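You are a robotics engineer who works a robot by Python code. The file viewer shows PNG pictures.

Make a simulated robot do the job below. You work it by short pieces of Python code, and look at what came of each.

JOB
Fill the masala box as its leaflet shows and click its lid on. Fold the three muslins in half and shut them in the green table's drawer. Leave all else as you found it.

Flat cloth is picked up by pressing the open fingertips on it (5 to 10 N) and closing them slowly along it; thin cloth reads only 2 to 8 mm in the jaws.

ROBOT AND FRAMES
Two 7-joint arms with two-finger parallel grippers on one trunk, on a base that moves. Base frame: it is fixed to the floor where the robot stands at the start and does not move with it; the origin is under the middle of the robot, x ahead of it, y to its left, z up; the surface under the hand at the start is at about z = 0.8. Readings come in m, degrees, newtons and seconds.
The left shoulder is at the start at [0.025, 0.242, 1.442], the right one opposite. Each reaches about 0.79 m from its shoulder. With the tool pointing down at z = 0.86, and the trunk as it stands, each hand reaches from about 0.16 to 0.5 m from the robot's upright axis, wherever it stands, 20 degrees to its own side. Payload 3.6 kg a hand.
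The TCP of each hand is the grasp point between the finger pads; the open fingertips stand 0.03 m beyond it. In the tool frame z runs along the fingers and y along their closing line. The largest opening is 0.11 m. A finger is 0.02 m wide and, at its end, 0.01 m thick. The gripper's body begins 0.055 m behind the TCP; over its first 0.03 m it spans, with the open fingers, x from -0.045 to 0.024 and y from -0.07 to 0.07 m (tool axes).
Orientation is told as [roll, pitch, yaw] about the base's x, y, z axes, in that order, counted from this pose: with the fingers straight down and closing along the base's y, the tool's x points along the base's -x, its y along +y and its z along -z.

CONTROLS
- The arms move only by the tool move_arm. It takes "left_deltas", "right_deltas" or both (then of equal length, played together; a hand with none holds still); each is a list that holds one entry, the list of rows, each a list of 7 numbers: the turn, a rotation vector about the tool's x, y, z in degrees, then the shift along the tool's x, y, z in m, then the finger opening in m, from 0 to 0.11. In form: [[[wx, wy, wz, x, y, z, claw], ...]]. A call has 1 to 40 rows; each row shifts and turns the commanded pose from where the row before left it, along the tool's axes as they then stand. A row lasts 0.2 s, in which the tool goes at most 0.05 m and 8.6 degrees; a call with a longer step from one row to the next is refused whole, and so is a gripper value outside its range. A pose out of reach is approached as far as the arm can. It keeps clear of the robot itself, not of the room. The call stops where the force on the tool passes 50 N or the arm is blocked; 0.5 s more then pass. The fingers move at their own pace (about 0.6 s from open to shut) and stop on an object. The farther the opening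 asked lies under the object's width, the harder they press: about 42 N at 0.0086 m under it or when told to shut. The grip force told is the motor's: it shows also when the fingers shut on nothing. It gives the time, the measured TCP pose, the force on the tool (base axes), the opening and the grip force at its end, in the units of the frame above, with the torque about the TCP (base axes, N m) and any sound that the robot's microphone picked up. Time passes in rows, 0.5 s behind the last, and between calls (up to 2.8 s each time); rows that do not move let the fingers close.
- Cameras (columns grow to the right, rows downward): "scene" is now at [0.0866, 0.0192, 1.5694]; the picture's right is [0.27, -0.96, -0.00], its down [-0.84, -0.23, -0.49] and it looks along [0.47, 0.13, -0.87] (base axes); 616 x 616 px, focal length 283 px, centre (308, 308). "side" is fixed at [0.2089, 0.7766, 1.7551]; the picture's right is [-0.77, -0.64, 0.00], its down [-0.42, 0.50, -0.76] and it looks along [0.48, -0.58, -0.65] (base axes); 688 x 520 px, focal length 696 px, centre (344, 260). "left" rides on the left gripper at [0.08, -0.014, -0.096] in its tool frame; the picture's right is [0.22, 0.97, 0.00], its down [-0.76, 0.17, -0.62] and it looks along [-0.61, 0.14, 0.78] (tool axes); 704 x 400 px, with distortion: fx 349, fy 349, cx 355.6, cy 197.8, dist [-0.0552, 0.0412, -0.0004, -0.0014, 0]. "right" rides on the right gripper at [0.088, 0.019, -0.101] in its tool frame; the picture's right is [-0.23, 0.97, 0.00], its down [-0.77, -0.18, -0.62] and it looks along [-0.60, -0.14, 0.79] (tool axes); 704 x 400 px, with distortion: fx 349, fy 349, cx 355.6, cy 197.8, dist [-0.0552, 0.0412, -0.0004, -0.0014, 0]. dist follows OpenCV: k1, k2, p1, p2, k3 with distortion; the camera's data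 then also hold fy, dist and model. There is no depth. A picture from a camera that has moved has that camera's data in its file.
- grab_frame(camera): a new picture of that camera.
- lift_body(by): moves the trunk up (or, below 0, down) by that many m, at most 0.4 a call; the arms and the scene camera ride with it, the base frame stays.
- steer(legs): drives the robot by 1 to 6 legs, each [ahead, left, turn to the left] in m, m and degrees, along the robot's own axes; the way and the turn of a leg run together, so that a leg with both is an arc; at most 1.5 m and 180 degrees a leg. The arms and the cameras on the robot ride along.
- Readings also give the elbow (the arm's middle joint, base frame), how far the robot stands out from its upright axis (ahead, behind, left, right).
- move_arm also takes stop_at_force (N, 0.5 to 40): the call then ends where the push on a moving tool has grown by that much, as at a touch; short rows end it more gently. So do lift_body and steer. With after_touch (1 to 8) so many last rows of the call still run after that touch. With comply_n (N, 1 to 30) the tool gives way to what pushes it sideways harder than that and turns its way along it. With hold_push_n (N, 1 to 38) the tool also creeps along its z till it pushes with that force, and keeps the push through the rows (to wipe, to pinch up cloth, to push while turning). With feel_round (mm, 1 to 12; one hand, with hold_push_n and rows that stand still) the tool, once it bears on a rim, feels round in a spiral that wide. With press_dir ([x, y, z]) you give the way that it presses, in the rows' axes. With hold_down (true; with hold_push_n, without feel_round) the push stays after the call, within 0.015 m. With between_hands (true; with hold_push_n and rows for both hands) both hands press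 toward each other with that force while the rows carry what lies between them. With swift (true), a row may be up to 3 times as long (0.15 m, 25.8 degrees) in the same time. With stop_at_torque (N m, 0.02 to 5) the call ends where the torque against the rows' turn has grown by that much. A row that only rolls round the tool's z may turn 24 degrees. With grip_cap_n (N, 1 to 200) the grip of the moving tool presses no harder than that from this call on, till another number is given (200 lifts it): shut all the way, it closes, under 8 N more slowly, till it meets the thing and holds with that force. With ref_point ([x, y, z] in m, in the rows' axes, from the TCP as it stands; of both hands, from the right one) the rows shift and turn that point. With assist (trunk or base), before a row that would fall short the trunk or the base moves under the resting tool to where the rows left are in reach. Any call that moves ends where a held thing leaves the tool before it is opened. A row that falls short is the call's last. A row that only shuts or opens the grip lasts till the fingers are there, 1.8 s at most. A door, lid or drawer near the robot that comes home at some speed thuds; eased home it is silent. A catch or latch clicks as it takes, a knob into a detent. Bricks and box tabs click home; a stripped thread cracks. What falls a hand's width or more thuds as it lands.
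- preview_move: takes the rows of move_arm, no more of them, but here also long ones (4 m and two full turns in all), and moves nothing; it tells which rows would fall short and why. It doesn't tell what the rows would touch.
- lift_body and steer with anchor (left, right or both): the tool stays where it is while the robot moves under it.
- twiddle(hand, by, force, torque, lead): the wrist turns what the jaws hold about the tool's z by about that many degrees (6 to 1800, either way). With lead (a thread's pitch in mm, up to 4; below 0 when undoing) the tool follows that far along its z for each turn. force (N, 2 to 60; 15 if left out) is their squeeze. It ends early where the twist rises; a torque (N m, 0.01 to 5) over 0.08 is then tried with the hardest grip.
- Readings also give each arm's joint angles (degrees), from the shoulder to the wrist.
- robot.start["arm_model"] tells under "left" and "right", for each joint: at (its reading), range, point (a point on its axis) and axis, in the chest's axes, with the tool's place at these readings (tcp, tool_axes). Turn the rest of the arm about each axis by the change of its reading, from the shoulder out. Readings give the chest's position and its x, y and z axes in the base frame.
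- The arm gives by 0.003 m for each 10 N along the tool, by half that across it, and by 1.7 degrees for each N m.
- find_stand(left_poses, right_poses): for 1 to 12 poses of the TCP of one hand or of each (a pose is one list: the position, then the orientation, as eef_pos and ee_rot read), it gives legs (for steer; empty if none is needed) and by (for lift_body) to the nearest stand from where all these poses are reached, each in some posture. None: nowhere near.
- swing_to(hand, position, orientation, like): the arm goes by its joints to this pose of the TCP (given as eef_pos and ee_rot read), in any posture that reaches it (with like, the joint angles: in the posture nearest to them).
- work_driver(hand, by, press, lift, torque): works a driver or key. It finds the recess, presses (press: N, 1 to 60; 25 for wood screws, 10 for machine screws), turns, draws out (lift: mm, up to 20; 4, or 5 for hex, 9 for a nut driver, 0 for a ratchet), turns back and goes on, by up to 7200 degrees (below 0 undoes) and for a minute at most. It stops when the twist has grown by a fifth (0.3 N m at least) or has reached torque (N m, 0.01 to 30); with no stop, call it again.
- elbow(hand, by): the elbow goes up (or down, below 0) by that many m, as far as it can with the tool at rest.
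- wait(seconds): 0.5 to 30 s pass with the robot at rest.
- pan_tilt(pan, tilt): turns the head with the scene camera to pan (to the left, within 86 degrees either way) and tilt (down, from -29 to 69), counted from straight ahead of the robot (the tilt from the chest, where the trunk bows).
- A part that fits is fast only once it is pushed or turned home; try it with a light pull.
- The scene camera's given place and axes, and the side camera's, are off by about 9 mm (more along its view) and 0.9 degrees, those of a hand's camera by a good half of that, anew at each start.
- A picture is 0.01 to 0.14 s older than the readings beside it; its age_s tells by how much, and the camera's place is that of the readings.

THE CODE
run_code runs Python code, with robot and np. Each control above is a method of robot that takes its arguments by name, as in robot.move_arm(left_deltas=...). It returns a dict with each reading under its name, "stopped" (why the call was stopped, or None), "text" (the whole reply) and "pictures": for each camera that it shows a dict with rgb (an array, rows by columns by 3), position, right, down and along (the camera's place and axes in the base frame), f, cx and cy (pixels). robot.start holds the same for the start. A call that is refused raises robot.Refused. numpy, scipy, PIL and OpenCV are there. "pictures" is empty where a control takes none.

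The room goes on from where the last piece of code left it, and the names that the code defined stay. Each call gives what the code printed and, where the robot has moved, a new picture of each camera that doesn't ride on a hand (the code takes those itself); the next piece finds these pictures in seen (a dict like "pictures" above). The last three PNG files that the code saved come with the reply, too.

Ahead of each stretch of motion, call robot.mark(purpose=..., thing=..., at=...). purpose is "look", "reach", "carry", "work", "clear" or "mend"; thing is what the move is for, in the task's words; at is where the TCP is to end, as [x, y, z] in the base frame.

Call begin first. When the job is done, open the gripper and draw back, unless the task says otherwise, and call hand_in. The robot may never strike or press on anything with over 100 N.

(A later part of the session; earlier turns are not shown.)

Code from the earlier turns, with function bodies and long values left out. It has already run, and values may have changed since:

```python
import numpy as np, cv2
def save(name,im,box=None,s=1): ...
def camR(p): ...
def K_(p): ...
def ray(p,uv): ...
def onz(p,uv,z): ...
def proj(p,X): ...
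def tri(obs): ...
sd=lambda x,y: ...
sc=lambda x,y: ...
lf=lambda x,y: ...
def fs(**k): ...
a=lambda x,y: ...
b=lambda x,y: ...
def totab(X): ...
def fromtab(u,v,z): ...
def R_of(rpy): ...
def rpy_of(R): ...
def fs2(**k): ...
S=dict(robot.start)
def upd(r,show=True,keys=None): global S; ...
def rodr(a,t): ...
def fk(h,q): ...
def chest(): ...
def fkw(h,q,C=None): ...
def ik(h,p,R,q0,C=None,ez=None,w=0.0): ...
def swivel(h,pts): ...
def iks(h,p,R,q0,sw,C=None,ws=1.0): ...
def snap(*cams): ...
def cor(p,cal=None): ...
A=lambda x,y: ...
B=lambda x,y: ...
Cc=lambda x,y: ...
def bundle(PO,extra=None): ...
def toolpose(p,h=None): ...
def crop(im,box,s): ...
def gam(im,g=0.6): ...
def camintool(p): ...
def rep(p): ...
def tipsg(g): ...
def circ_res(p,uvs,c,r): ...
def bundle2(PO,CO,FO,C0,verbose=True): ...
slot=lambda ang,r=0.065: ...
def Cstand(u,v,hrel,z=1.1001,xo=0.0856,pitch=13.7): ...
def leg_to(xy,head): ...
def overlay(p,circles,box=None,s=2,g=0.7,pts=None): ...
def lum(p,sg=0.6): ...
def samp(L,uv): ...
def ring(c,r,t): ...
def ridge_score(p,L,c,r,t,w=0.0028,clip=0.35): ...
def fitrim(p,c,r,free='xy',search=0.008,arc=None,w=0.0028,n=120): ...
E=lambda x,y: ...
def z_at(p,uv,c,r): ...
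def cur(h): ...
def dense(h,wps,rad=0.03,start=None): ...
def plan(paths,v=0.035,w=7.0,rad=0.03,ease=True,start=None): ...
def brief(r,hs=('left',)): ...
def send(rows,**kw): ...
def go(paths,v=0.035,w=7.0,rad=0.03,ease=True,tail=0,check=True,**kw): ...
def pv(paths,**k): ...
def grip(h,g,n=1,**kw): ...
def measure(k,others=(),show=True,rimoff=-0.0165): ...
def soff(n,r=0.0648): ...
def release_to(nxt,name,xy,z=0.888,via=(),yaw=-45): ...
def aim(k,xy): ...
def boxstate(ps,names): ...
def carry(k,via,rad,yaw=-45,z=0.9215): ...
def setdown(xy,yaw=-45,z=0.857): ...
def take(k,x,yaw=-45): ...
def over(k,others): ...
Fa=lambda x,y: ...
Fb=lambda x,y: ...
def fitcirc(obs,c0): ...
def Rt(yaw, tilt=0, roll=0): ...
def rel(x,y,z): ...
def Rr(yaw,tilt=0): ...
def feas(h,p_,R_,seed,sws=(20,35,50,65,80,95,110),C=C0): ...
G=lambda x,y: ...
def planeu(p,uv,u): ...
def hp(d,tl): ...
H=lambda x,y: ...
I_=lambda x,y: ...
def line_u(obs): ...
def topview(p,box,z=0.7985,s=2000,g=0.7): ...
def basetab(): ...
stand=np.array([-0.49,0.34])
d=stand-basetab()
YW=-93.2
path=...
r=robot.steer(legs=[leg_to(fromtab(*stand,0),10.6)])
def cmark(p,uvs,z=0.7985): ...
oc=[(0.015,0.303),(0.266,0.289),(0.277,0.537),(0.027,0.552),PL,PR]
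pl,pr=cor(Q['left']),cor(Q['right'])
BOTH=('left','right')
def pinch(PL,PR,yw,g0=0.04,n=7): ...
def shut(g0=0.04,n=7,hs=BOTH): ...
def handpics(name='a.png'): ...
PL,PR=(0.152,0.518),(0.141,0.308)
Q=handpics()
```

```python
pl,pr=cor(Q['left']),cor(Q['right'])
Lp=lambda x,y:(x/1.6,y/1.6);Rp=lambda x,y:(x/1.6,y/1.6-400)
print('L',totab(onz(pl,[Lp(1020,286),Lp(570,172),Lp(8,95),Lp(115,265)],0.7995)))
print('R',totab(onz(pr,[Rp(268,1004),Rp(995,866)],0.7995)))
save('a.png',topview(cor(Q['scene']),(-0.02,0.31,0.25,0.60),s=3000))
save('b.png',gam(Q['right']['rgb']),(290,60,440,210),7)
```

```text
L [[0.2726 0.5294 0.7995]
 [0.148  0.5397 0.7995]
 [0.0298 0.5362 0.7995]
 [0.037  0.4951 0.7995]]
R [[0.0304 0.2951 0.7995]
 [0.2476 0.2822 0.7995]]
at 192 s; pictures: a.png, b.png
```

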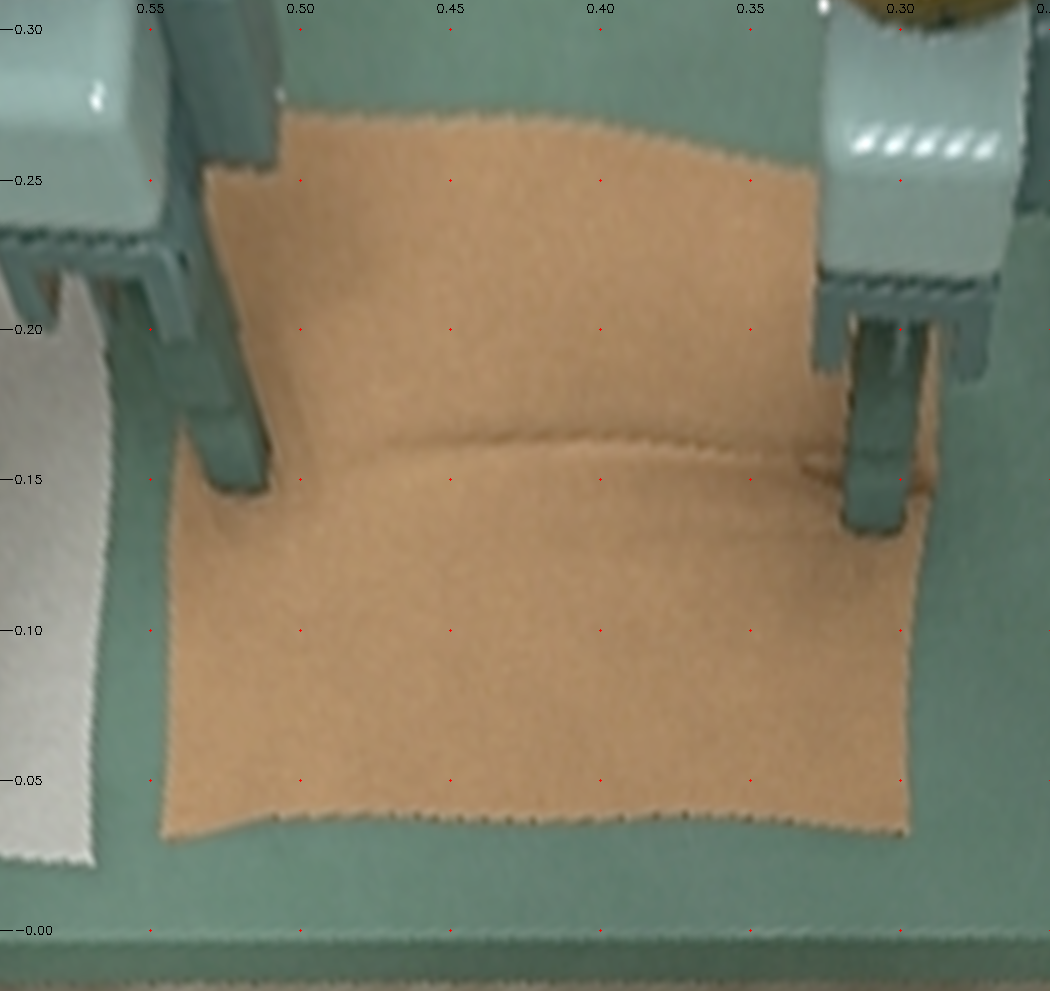

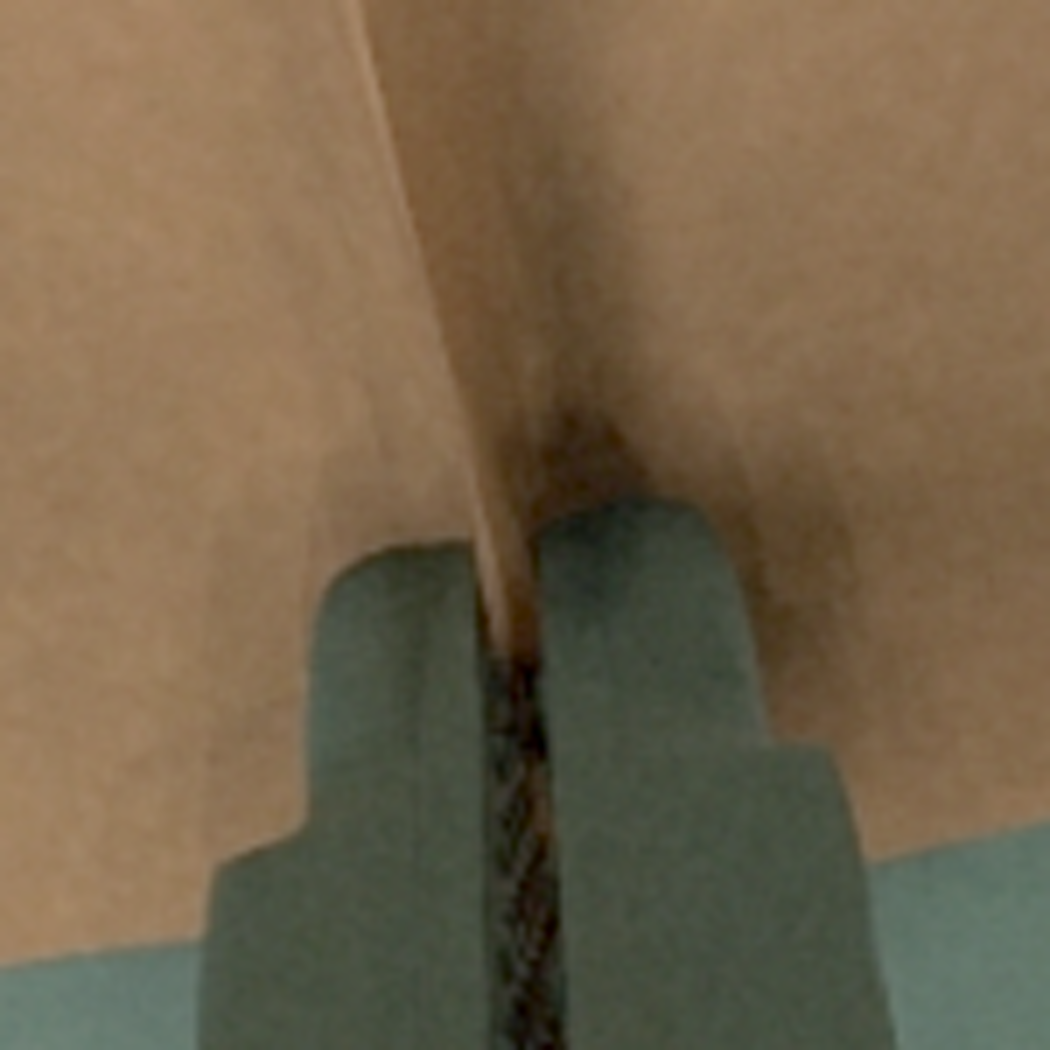

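```python
robot.mark(purpose='mend',thing="orange muslin",at=fromtab(0.152,0.514,0.832).tolist())
t,R=cur('left');dd=R.T@(fromtab(0.1522,0.514,0.832)-t)
send({'left':[[0,0,0,0,0,-0.008,0.0],[0,0,0,dd[0],dd[1],-0.002,0.025],[0,0,0,0,0,0.001,0.044],[0,0,0,0,0,0.003,0.044]]})
send({'left':[[0,0,0,0,0,0,0.044]]*6},hold_push_n=7)
shut(0.044,7,('left',))
Q=handpics();save('b.png',gam(Q['scene']['rgb']),(230,130,450,310),5)
```

```text
t 193.9 stopped: None ["left joints allow a turn about the tool's z of: [150.0, -190.0]"]
  left [0.4309, 0.4476, 0.8333] [0.2, 0.1, -82.8] F [0.1, -0.3, 0.2] T [0.04, 0.01, 0.0] gap 0.0443 0.0 
    q [78.8, 16.5, -53.0, 60.3, 98.6, -126.0, -16.6] elbow [-0.103  0.647  0.985] tab [0.1521 0.5144 0.8333]
t 195.3 stopped: None ['left_mean force: [-0.68, 0.42, 5.84]', 'right_mean force: [0.05, -1.55, 5.93]', "left joints allow a turn about the tool's z of: [150.0, -190.0]"]
  left [0.4312, 0.4475, 0.8319] [0.2, 0.2, -82.8] F [-1.1, 0.3, 6.9] T [0.13, 0.13, -0.01] gap 0.0446 0.5 
    q [78.7, 16.3, -53.0, 59.8, 98.2, -125.7, -17.0] elbow [-0.103  0.646  0.984] tab [0.1524 0.5142 0.8319]
t 200.1 stopped: None ['left_mean force: [-0.3, 0.07, 6.95]', 'right_mean force: [0.24, -1.43, 5.92]', "left joints allow a turn about the tool's z of: [150.0, -190.0]"]
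  left [0.4317, 0.4475, 0.832] [0.0, -0.1, -82.7] F [-1.5, 0.8, 6.4] T [0.04, 0.01, 0.01] gap 0.0019 42.1 
    q [78.8, 16.2, -52.9, 59.3, 98.3, -125.6, -17.3] elbow [-0.102  0.645  0.985] tab [0.1529 0.5141 0.832 ]
at 200 s; pictures: scene, side, a.png, b.png
```

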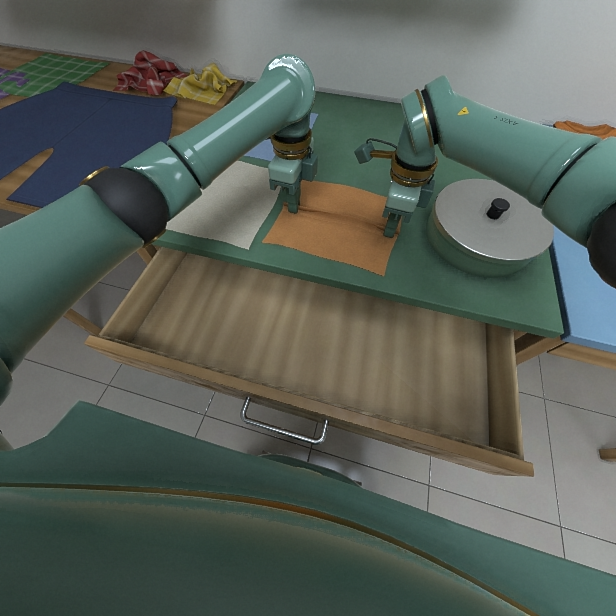

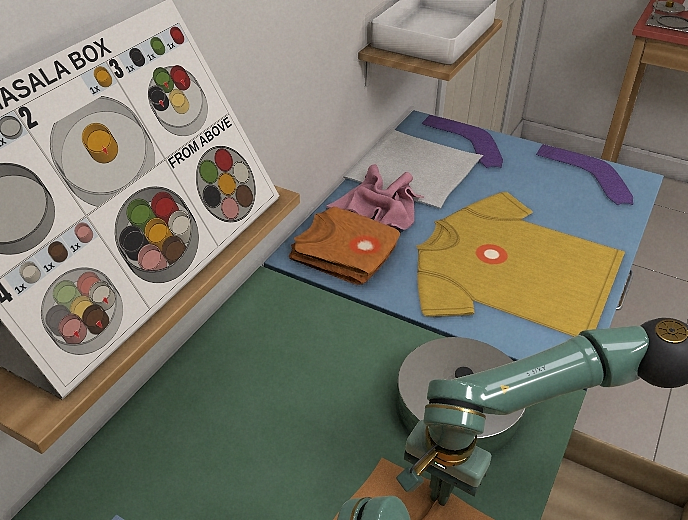

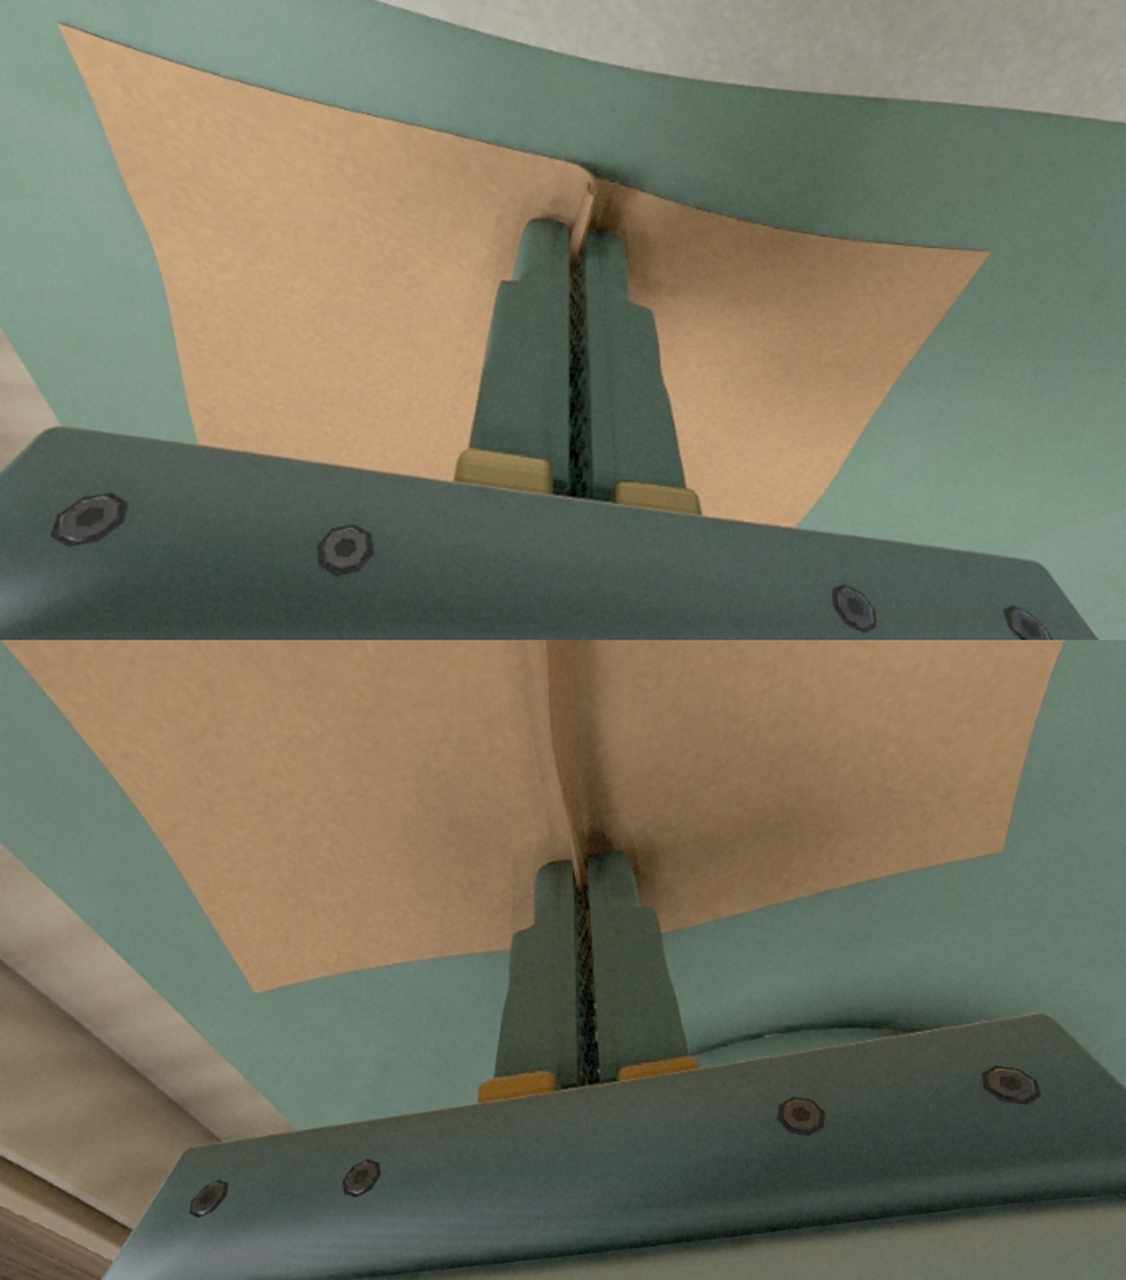

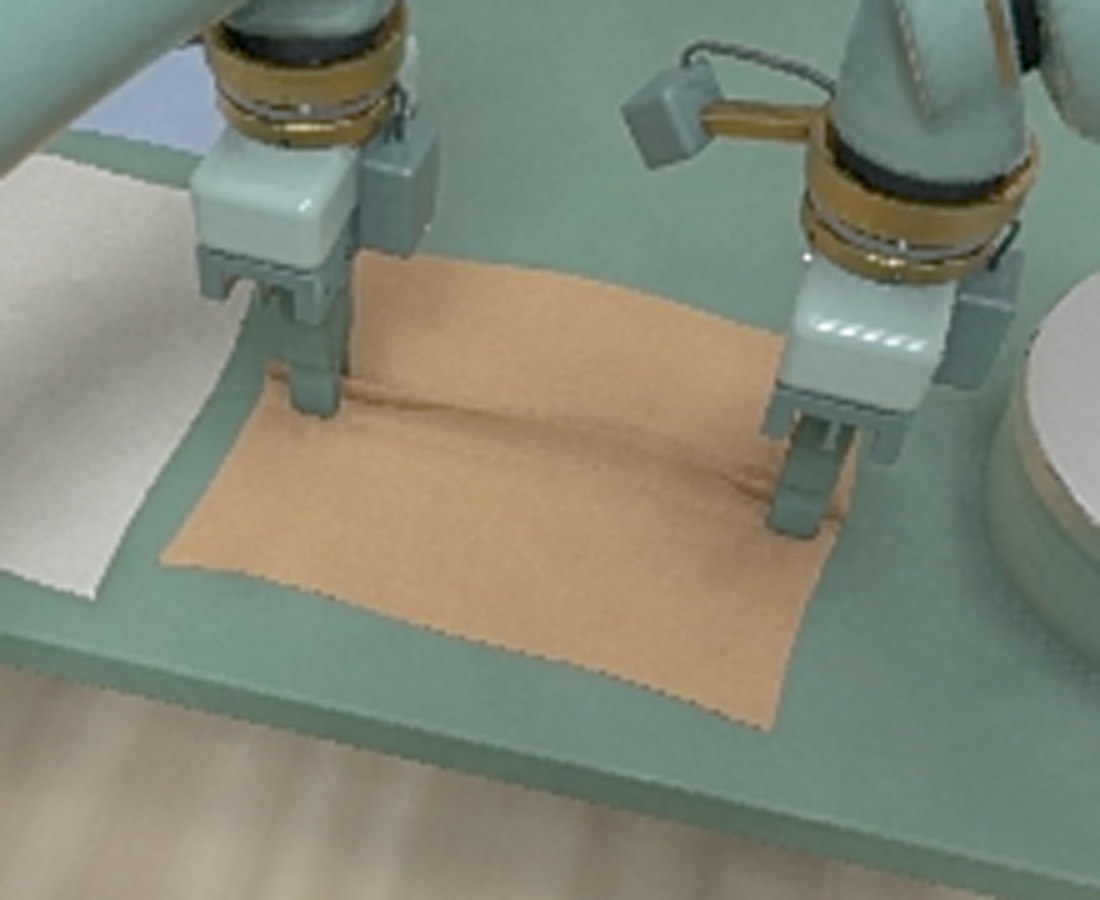

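```python
pl,pr=cor(Q['left']),cor(Q['right'])
print('L',totab(onz(pl,[Lp(59,22),Lp(990,252)],0.7995)),'R',totab(onz(pr,[Rp(256,992),Rp(1004,851)],0.7995)))
def pairstate():
    l,r_=totab(S['left_eef_pos']),totab(S['right_eef_pos']);d=l-r_
    return (l+r_)/2,np.linalg.norm(d[:2]),np.degrees(np.arctan2(-d[0],d[1]))
def pair(wps,sp,tilt=0):
    # wps: (u,v,z,angle[,gap[,tilt]])
    out={'left':[],'right':[]}
    for w_ in wps:
        u_,v_,z_,a_=w_[:4];e=np.array([-np.sin(np.radians(a_)),np.cos(np.radians(a_))])*sp/2
        g=w_[4] if len(w_)>4 else None;tl=w_[5] if len(w_)>5 else tilt
        out['left'].append((fromtab(u_+e[0],v_+e[1],z_),Rt(-90+a_,tl),g));out['right'].append((fromtab(u_-e[0],v_-e[1],z_),Rt(-90+a_,tl),g))
    return out
c_,sp,an=pairstate();print(c_,sp,an)
VO=0.255
robot.mark(purpose='work',thing="fold the orange muslin in half",at=fromtab(c_[0],c_[1],0.96).tolist())
for dv in (0,):
    pv(pair([(c_[0],c_[1],0.963,an),(-0.02,VO,0.963,0),(-0.02,VO,0.83,0),(-0.145,VO,0.724,0)],sp),v=0.025)
```

```text
L [[0.0459 0.5491 0.7995]
 [0.2581 0.5343 0.7995]] R [[0.0298 0.3007 0.7995]
 [0.249  0.2865 0.7995]]
[0.1467 0.4111 0.8325] 0.20641870070320661 -3.4198981932353276
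28 every row is in reach
at 200 s; pictures: scene, side
```

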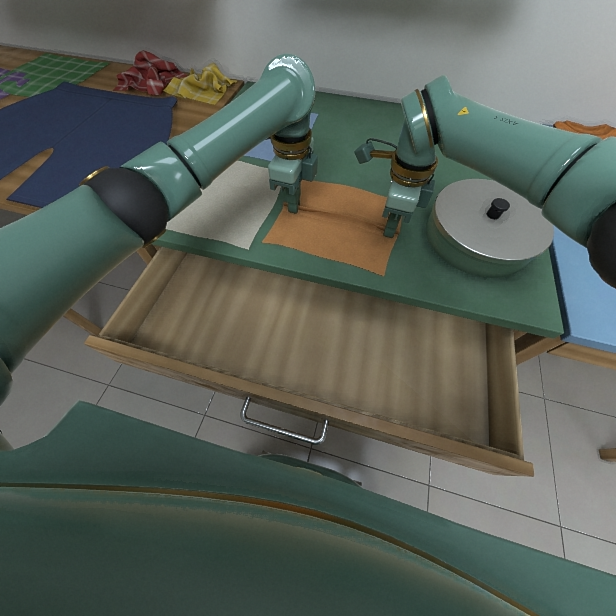

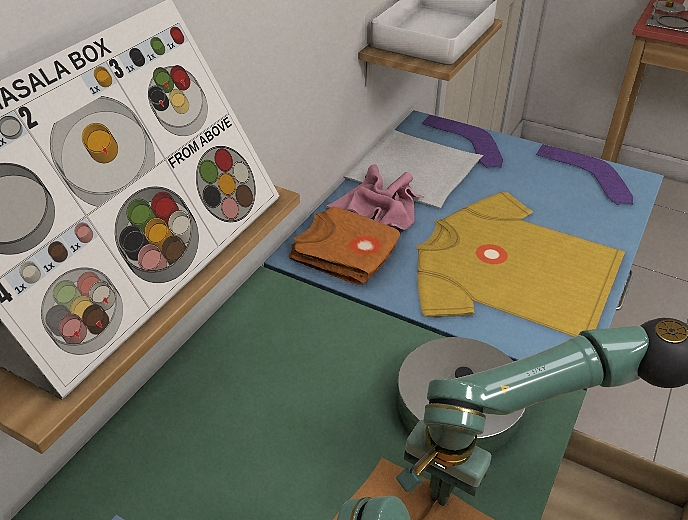

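```python
go(pair([(c_[0],c_[1],0.963,an),(0.02,0.375,0.963,-1.5),(-0.04,VO,0.95,0)],sp),v=0.025,rad=[0.025,0.05])
Q=handpics();save('b.png',gam(Q['scene']['rgb']),(220,120,520,420),4)
```

```text
t 204.2 stopped: None ["left joints allow a turn about the tool's z of: [240.0, -190.0]", "right joints allow a turn about the tool's z of: [250.0, -120.0]"]
  left [0.2709, 0.2586, 0.9454] [0.0, 0.2, -79.6] F [0.6, -0.3, -0.2] T [0.04, 0.08, -0.02] gap 0.0019 42.3 
    q [97.6, 15.5, -76.0, 104.3, 134.5, -130.3, 44.9] elbow [-0.08   0.637  1.071] tab [-0.0399  0.3581  0.9454]
  right [0.31, 0.0552, 0.9466] [-0.1, 0.2, -79.2] F [0.9, -0.5, -0.8] T [0.1, 0.14, 0.0] gap 0.0019 41.7 
    q [112.1, 47.6, -92.1, 119.1, -118.7, 110.5, -54.6] elbow [-0.159 -0.114  1.129] tab [-0.0389  0.1509  0.9466]
at 205 s; pictures: scene, side, a.png, b.png
```

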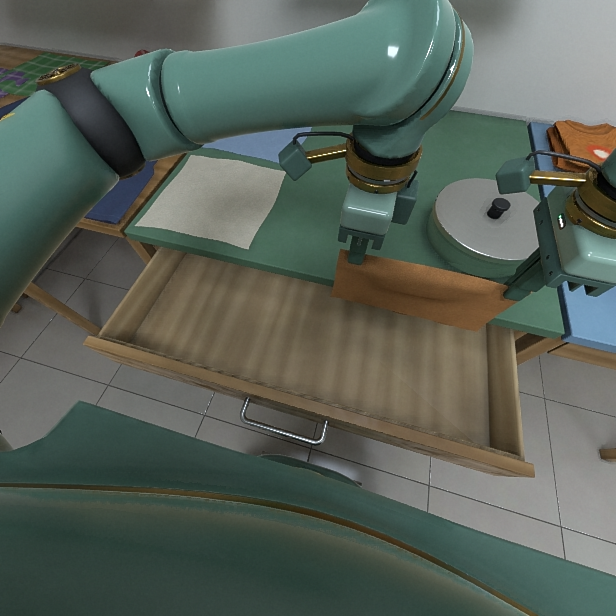

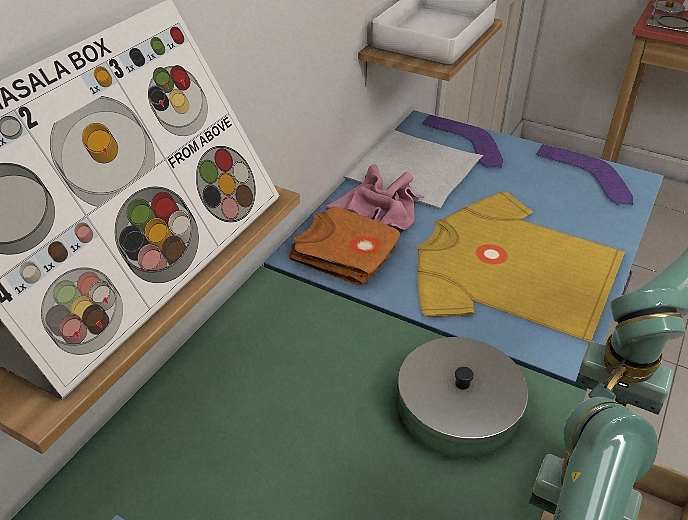

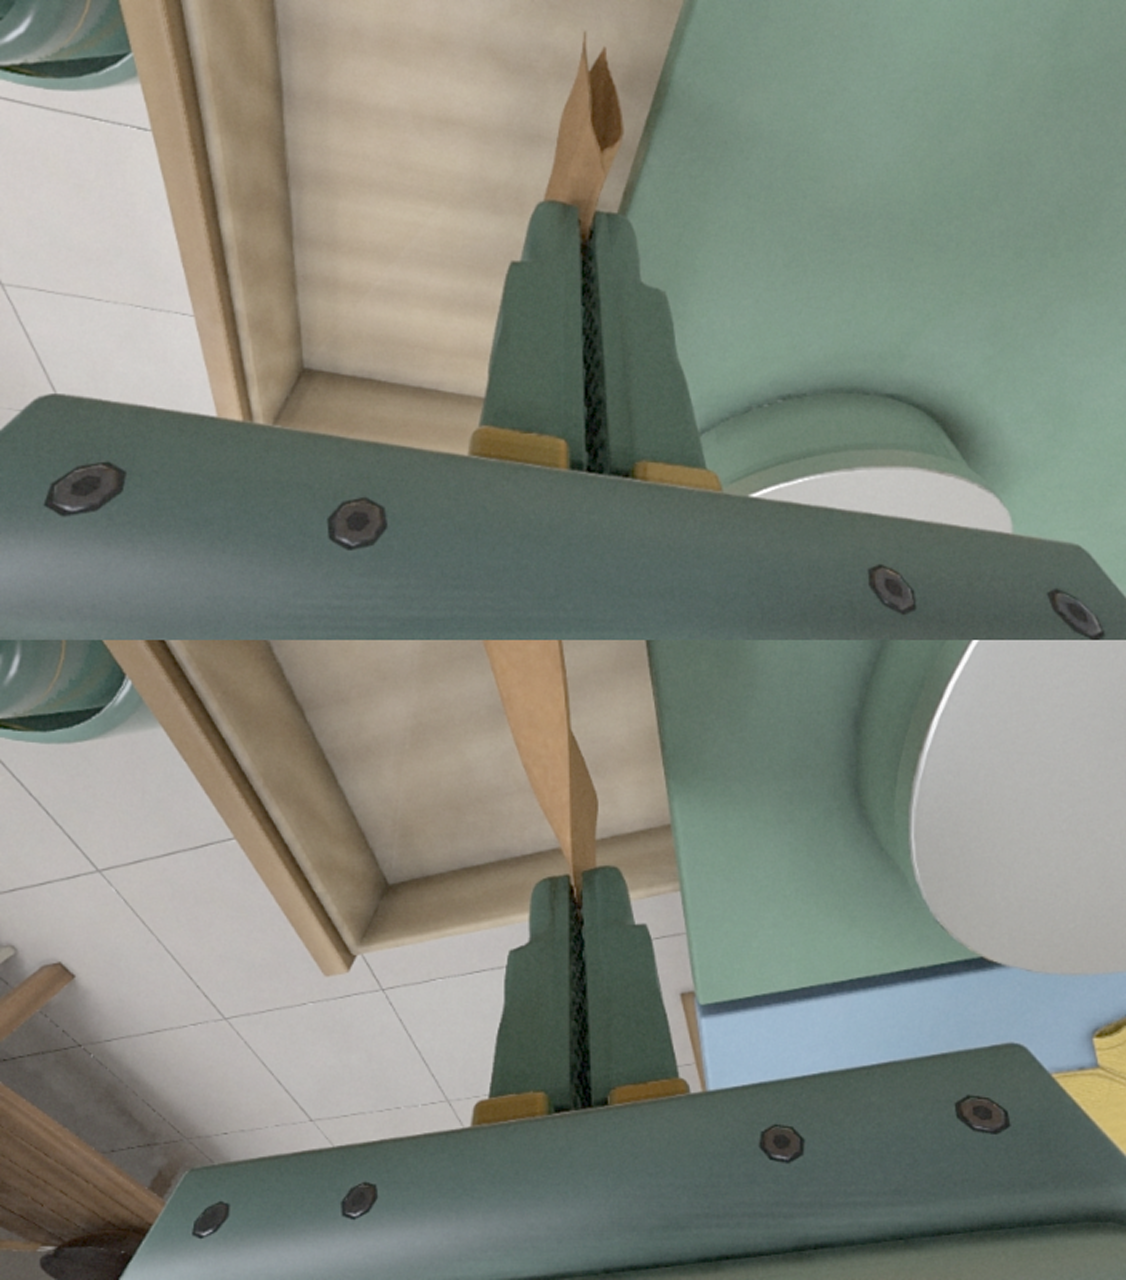

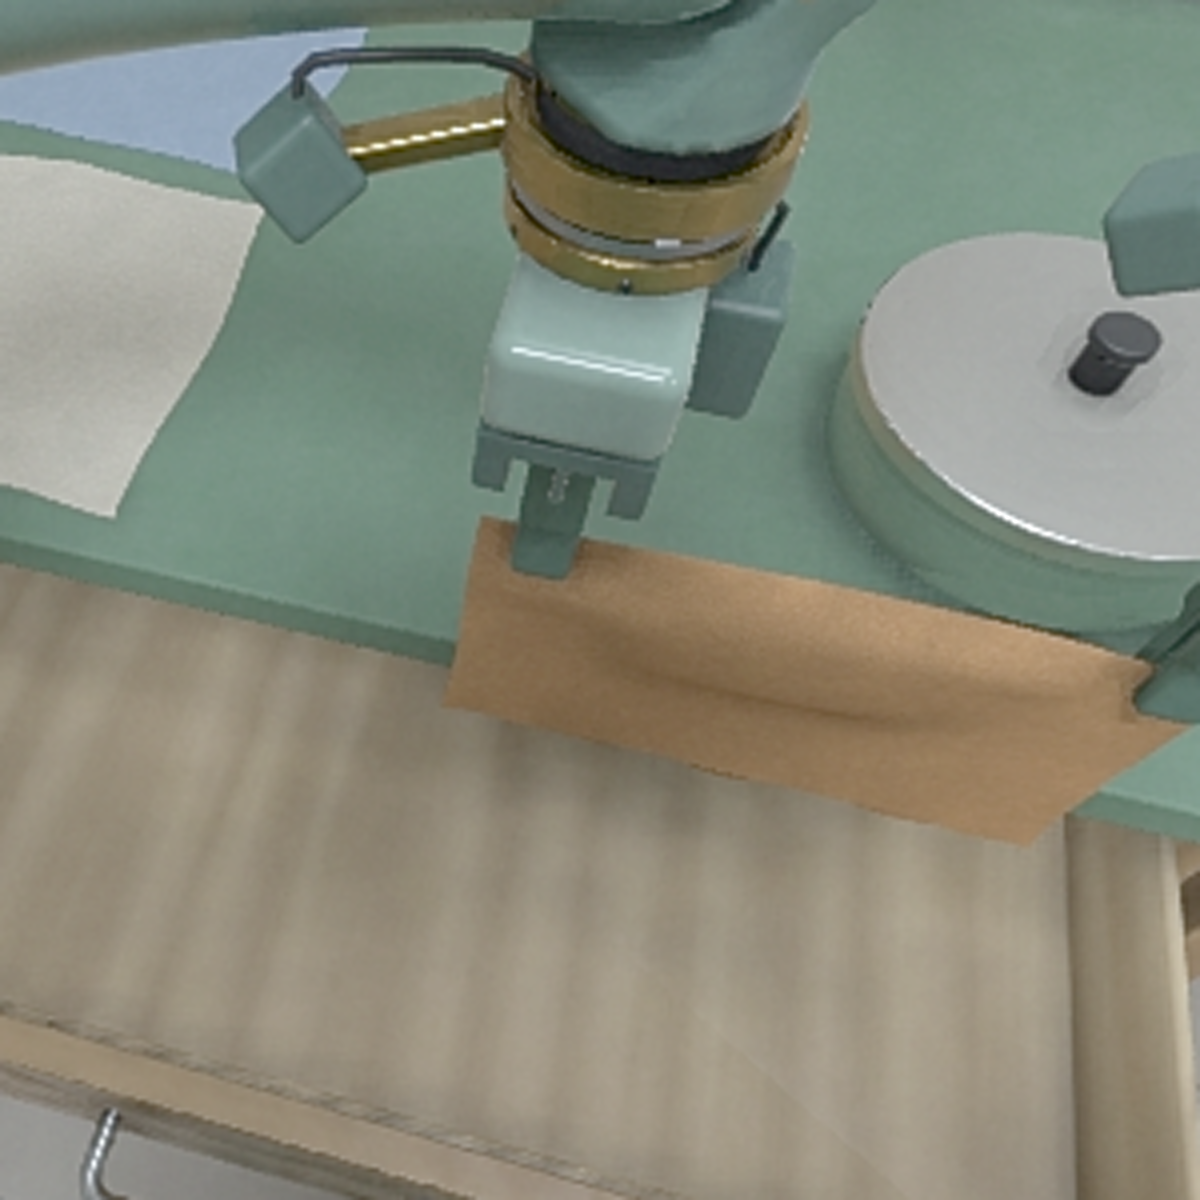

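```python
pl,pr,ps=cor(Q['left']),cor(Q['right']),cor(Q['scene'])
X,e=tri([(pl,Lp(302,368)),(pr,Rp(386,884))]);print('floor corner',totab(X),e)
X,e=tri([(ps,(534,464)),(pr,Rp(352,957))]);print('panel top',totab(X),e)
robot.mark(purpose='carry',thing="folded orange muslin into the drawer",at=fromtab(-0.145,VO,0.724).tolist())
go(pair([(-0.028,VO,0.84,0),(-0.055,VO,0.812,0),(-0.148,VO,0.727,0)],sp),v=0.016,rad=[0.012,0.02])
Q=handpics();save('b.png',gam(Q['scene']['rgb']),(250,220,550,480),4)
```

```text
floor corner [-0.2044  0.0583  0.6877] [array([ 0.6, -0.1]), array([-0.5,  0.3])]
panel top [-0.2112  0.046   0.763 ] [array([-3.1, -0.7]), array([0.6, 3.4])]
t 208.8 stopped: None ["left joints allow a turn about the tool's z of: [210.0, -120.0]", "right joints allow a turn about the tool's z of: [220.0, -170.0]"]
  left [0.1643, 0.2382, 0.7271] [0.0, -0.2, -79.1] F [0.2, 0.2, -0.2] T [-0.02, 0.01, -0.01] gap 0.0019 41.8 
    q [61.3, 17.4, -84.8, 114.8, 91.8, -121.9, 44.7] elbow [-0.159  0.646  0.893] tab [-0.1485  0.3576  0.7271]
  right [0.2021, 0.036, 0.7272] [0.0, 0.2, -79.3] F [0.7, -0.7, -0.5] T [0.12, 0.11, 0.0] gap 0.0019 42.4 
    q [81.5, 49.6, -106.7, 130.7, -150.2, 89.7, -29.0] elbow [-0.185 -0.122  1.006] tab [-0.1485  0.1519  0.7272]
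at 209 s; pictures: scene, side, a.png, b.png
```

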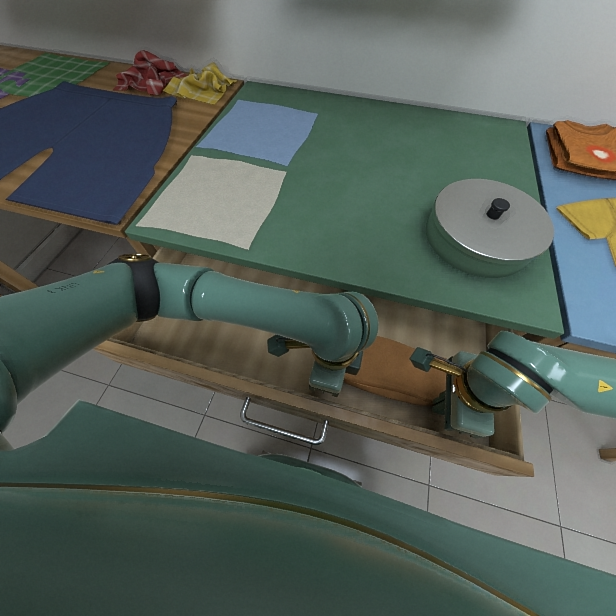

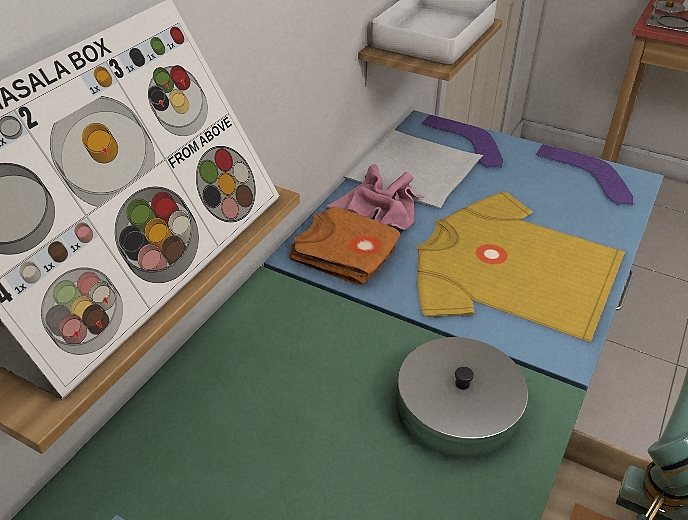

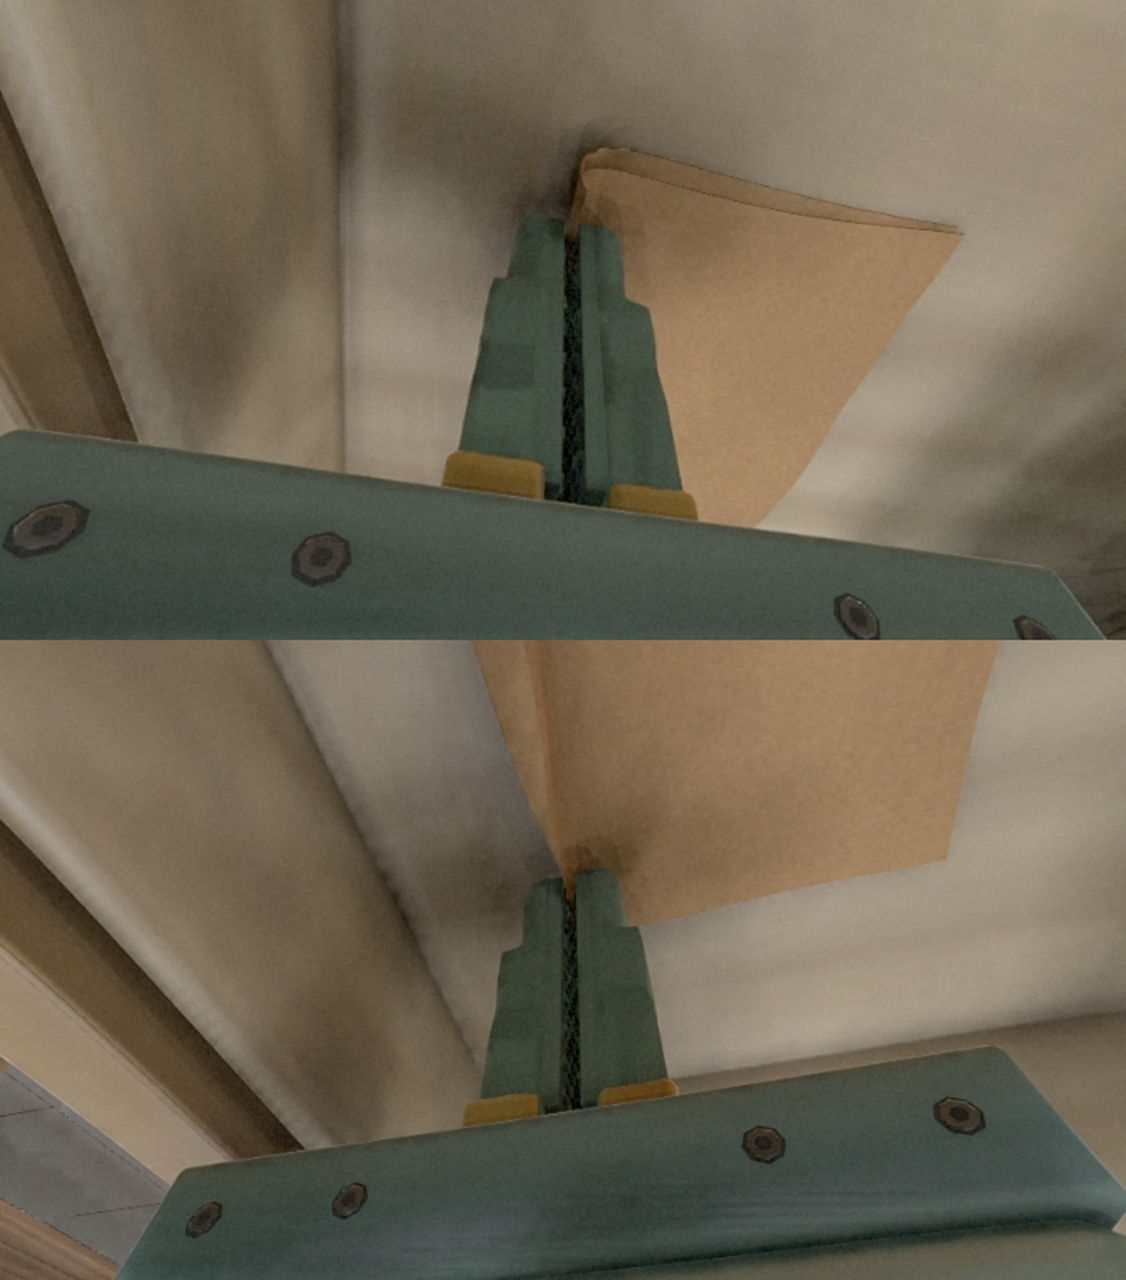

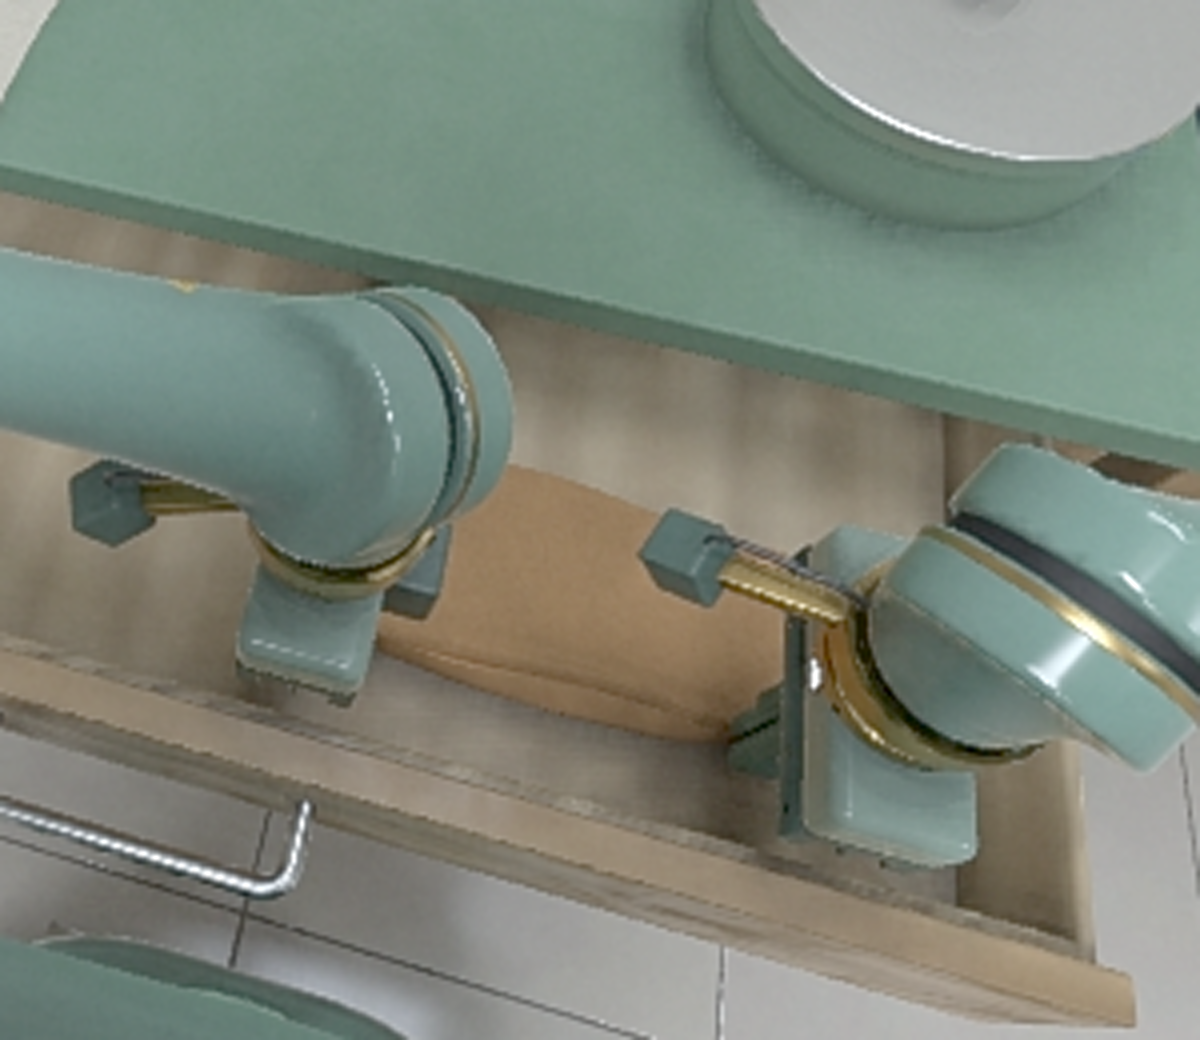

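```python
def letgo(c_,sp):
    go(pair([(c_[0]-0.004,c_[1],c_[2]-0.001,0,0.012),(c_[0]-0.005,c_[1],c_[2],0,0.026)],sp),v=0.003,ease=False,tail=1)
c_,sp,an=pairstate()
robot.mark(purpose='clear',thing="orange muslin",at=fromtab(-0.145,VO,0.78).tolist())
letgo(c_,sp)
stand=np.array([-0.49,0.645]);d=stand-basetab()
robot.mark(purpose='reach',thing="white muslin",at=fromtab(0.149,0.692,0.832).tolist())
go(pair([(-0.152,VO,0.775,0,0.026),(-0.07,VO+0.04,0.87,0,0.035),(0.149-d[0],0.691-d[1],0.875,0,0.044)],sp),rad=[0.02,0.04])
Q=snap('scene');QO=Q
save('a.png',topview(cor(Q['scene']),(-0.23,0.03,0.04,0.48),z=0.688,s=2800))
```

```text
t 209.5 stopped: None ["left joints allow a turn about the tool's z of: [220.0, -120.0]", "right joints allow a turn about the tool's z of: [210.0, -170.0]"]
  left [0.1599, 0.2374, 0.7271] [0.0, -0.1, -79.6] F [0.4, -0.3, 0.0] T [0.04, 0.04, -0.01] gap 0.026 0.1 
    q [61.2, 17.4, -85.2, 115.5, 91.8, -122.1, 45.1] elbow [-0.16   0.646  0.893] tab [-0.1529  0.3576  0.7271]
  right [0.1974, 0.0351, 0.7266] [0.1, -0.3, -79.7] F [0.8, -0.5, -0.6] T [0.09, 0.13, 0.02] gap 0.026 0.0 
    q [81.3, 49.4, -107.2, 131.5, -151.4, 90.7, -27.7] elbow [-0.185 -0.121  1.004] tab [-0.1533  0.1519  0.7266]
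t 213.2 stopped: None ["left joints allow a turn about the tool's z of: [170.0, -180.0]", "right joints allow a turn about the tool's z of: [260.0, -90.0]"]
  left [0.4309, 0.4158, 0.8755] [-0.1, 0.2, -79.3] F [-0.1, -0.4, -0.2] T [0.05, 0.0, 0.0] gap 0.0437 0.0 
    q [84.0, 14.7, -56.2, 62.4, 107.4, -132.3, -3.4] elbow [-0.093  0.637  1.008] tab [0.1463 0.4831 0.8755]
  right [0.4697, 0.214, 0.8742] [-0.2, 0.1, -79.3] F [0.7, -0.8, -0.6] T [0.13, 0.12, 0.01] gap 0.0437 0.0 
    q [102.9, 6.1, -96.1, 51.7, -118.3, 102.2, -76.5] elbow [-0.075  0.093  1.09 ] tab [0.1473 0.2776 0.8742]
at 213 s; pictures: scene, side, a.png
```

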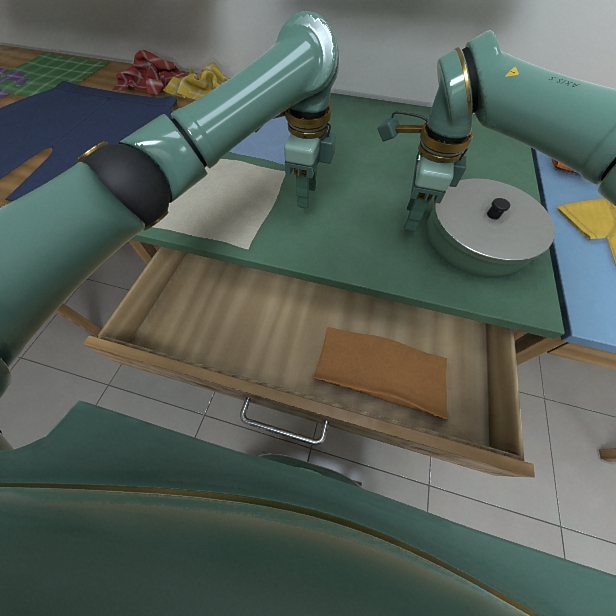

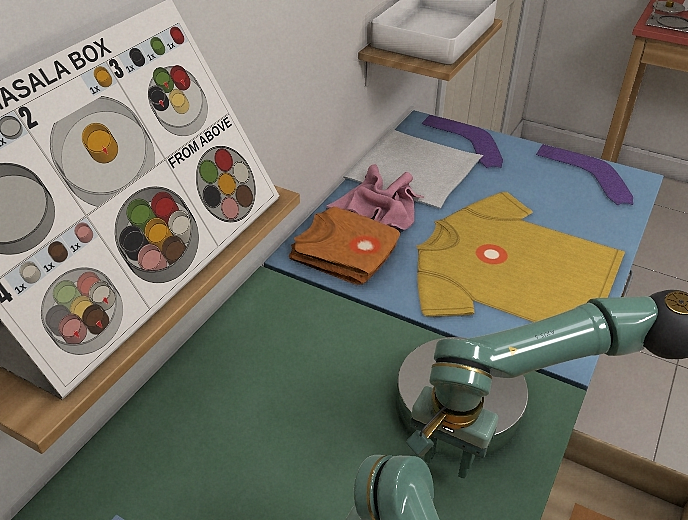

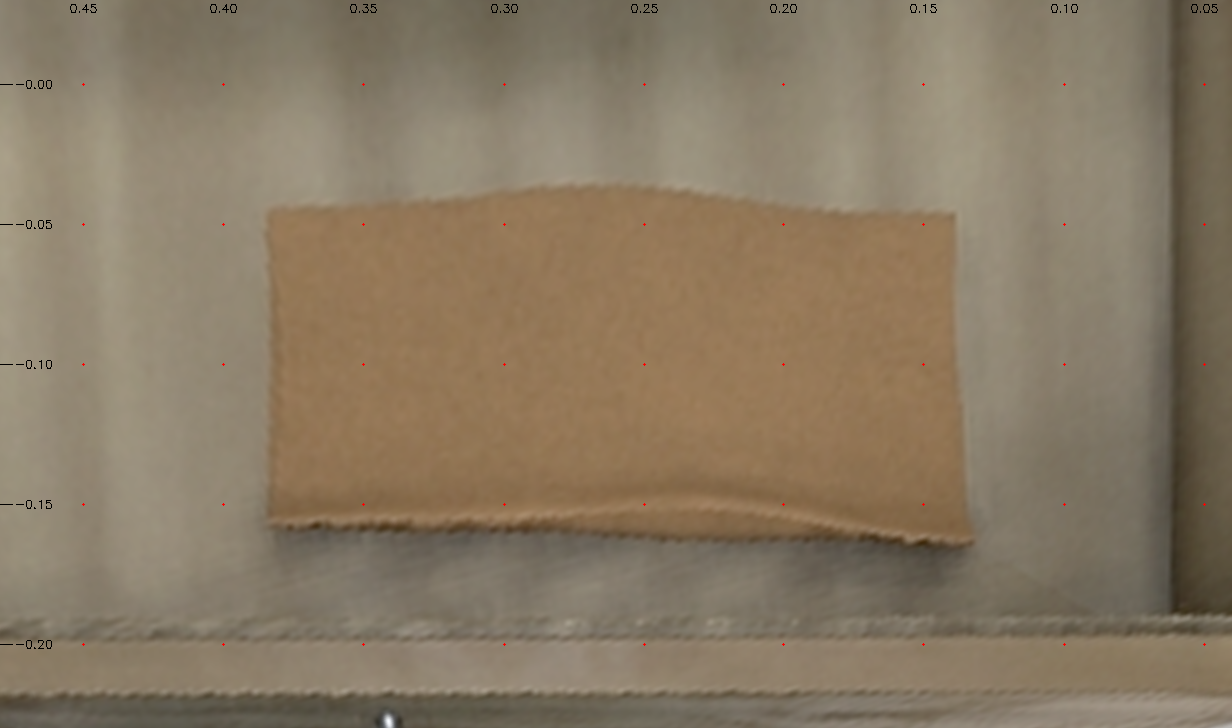

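```python
r=robot.steer(legs=[leg_to(fromtab(*stand,0),10.6)]);upd(r,False);brief(r,BOTH);print(basetab(),S['robot x, y, heading'])
Q=snap('left','right','scene')
save('a.png',topview(cor(Q['left']),(-0.01,0.33,0.66,0.86),z=0.7995,s=3000))
save('b.png',topview(cor(Q['right']),(-0.01,0.33,0.52,0.72),z=0.7995,s=3000))
```

```text
t 215.4 stopped: None []
  left [0.3752, 0.7177, 0.8761] [-0.1, 0.2, -79.3] F [-0.2, 0.1, 0.5] T [-0.02, -0.03, -0.01] gap 0.0437 0.0 
    q [84.0, 14.7, -56.2, 62.5, 107.6, -132.4, -3.3] elbow [-0.091  0.944  1.009] tab [0.1471 0.7901 0.8761]
  right [0.4146, 0.5162, 0.8741] [-0.2, 0.1, -79.3] F [0.9, -1.1, -0.8] T [0.15, 0.15, 0.01] gap 0.0437 0.0 
    q [102.9, 6.1, -96.1, 51.7, -118.3, 102.2, -76.5] elbow [-0.073  0.401  1.09 ] tab [0.1487 0.5848 0.8741]
[-0.492   0.6435] [-0.226, 0.456, 10.7]
at 215 s; pictures: scene, side, a.png, b.png
```

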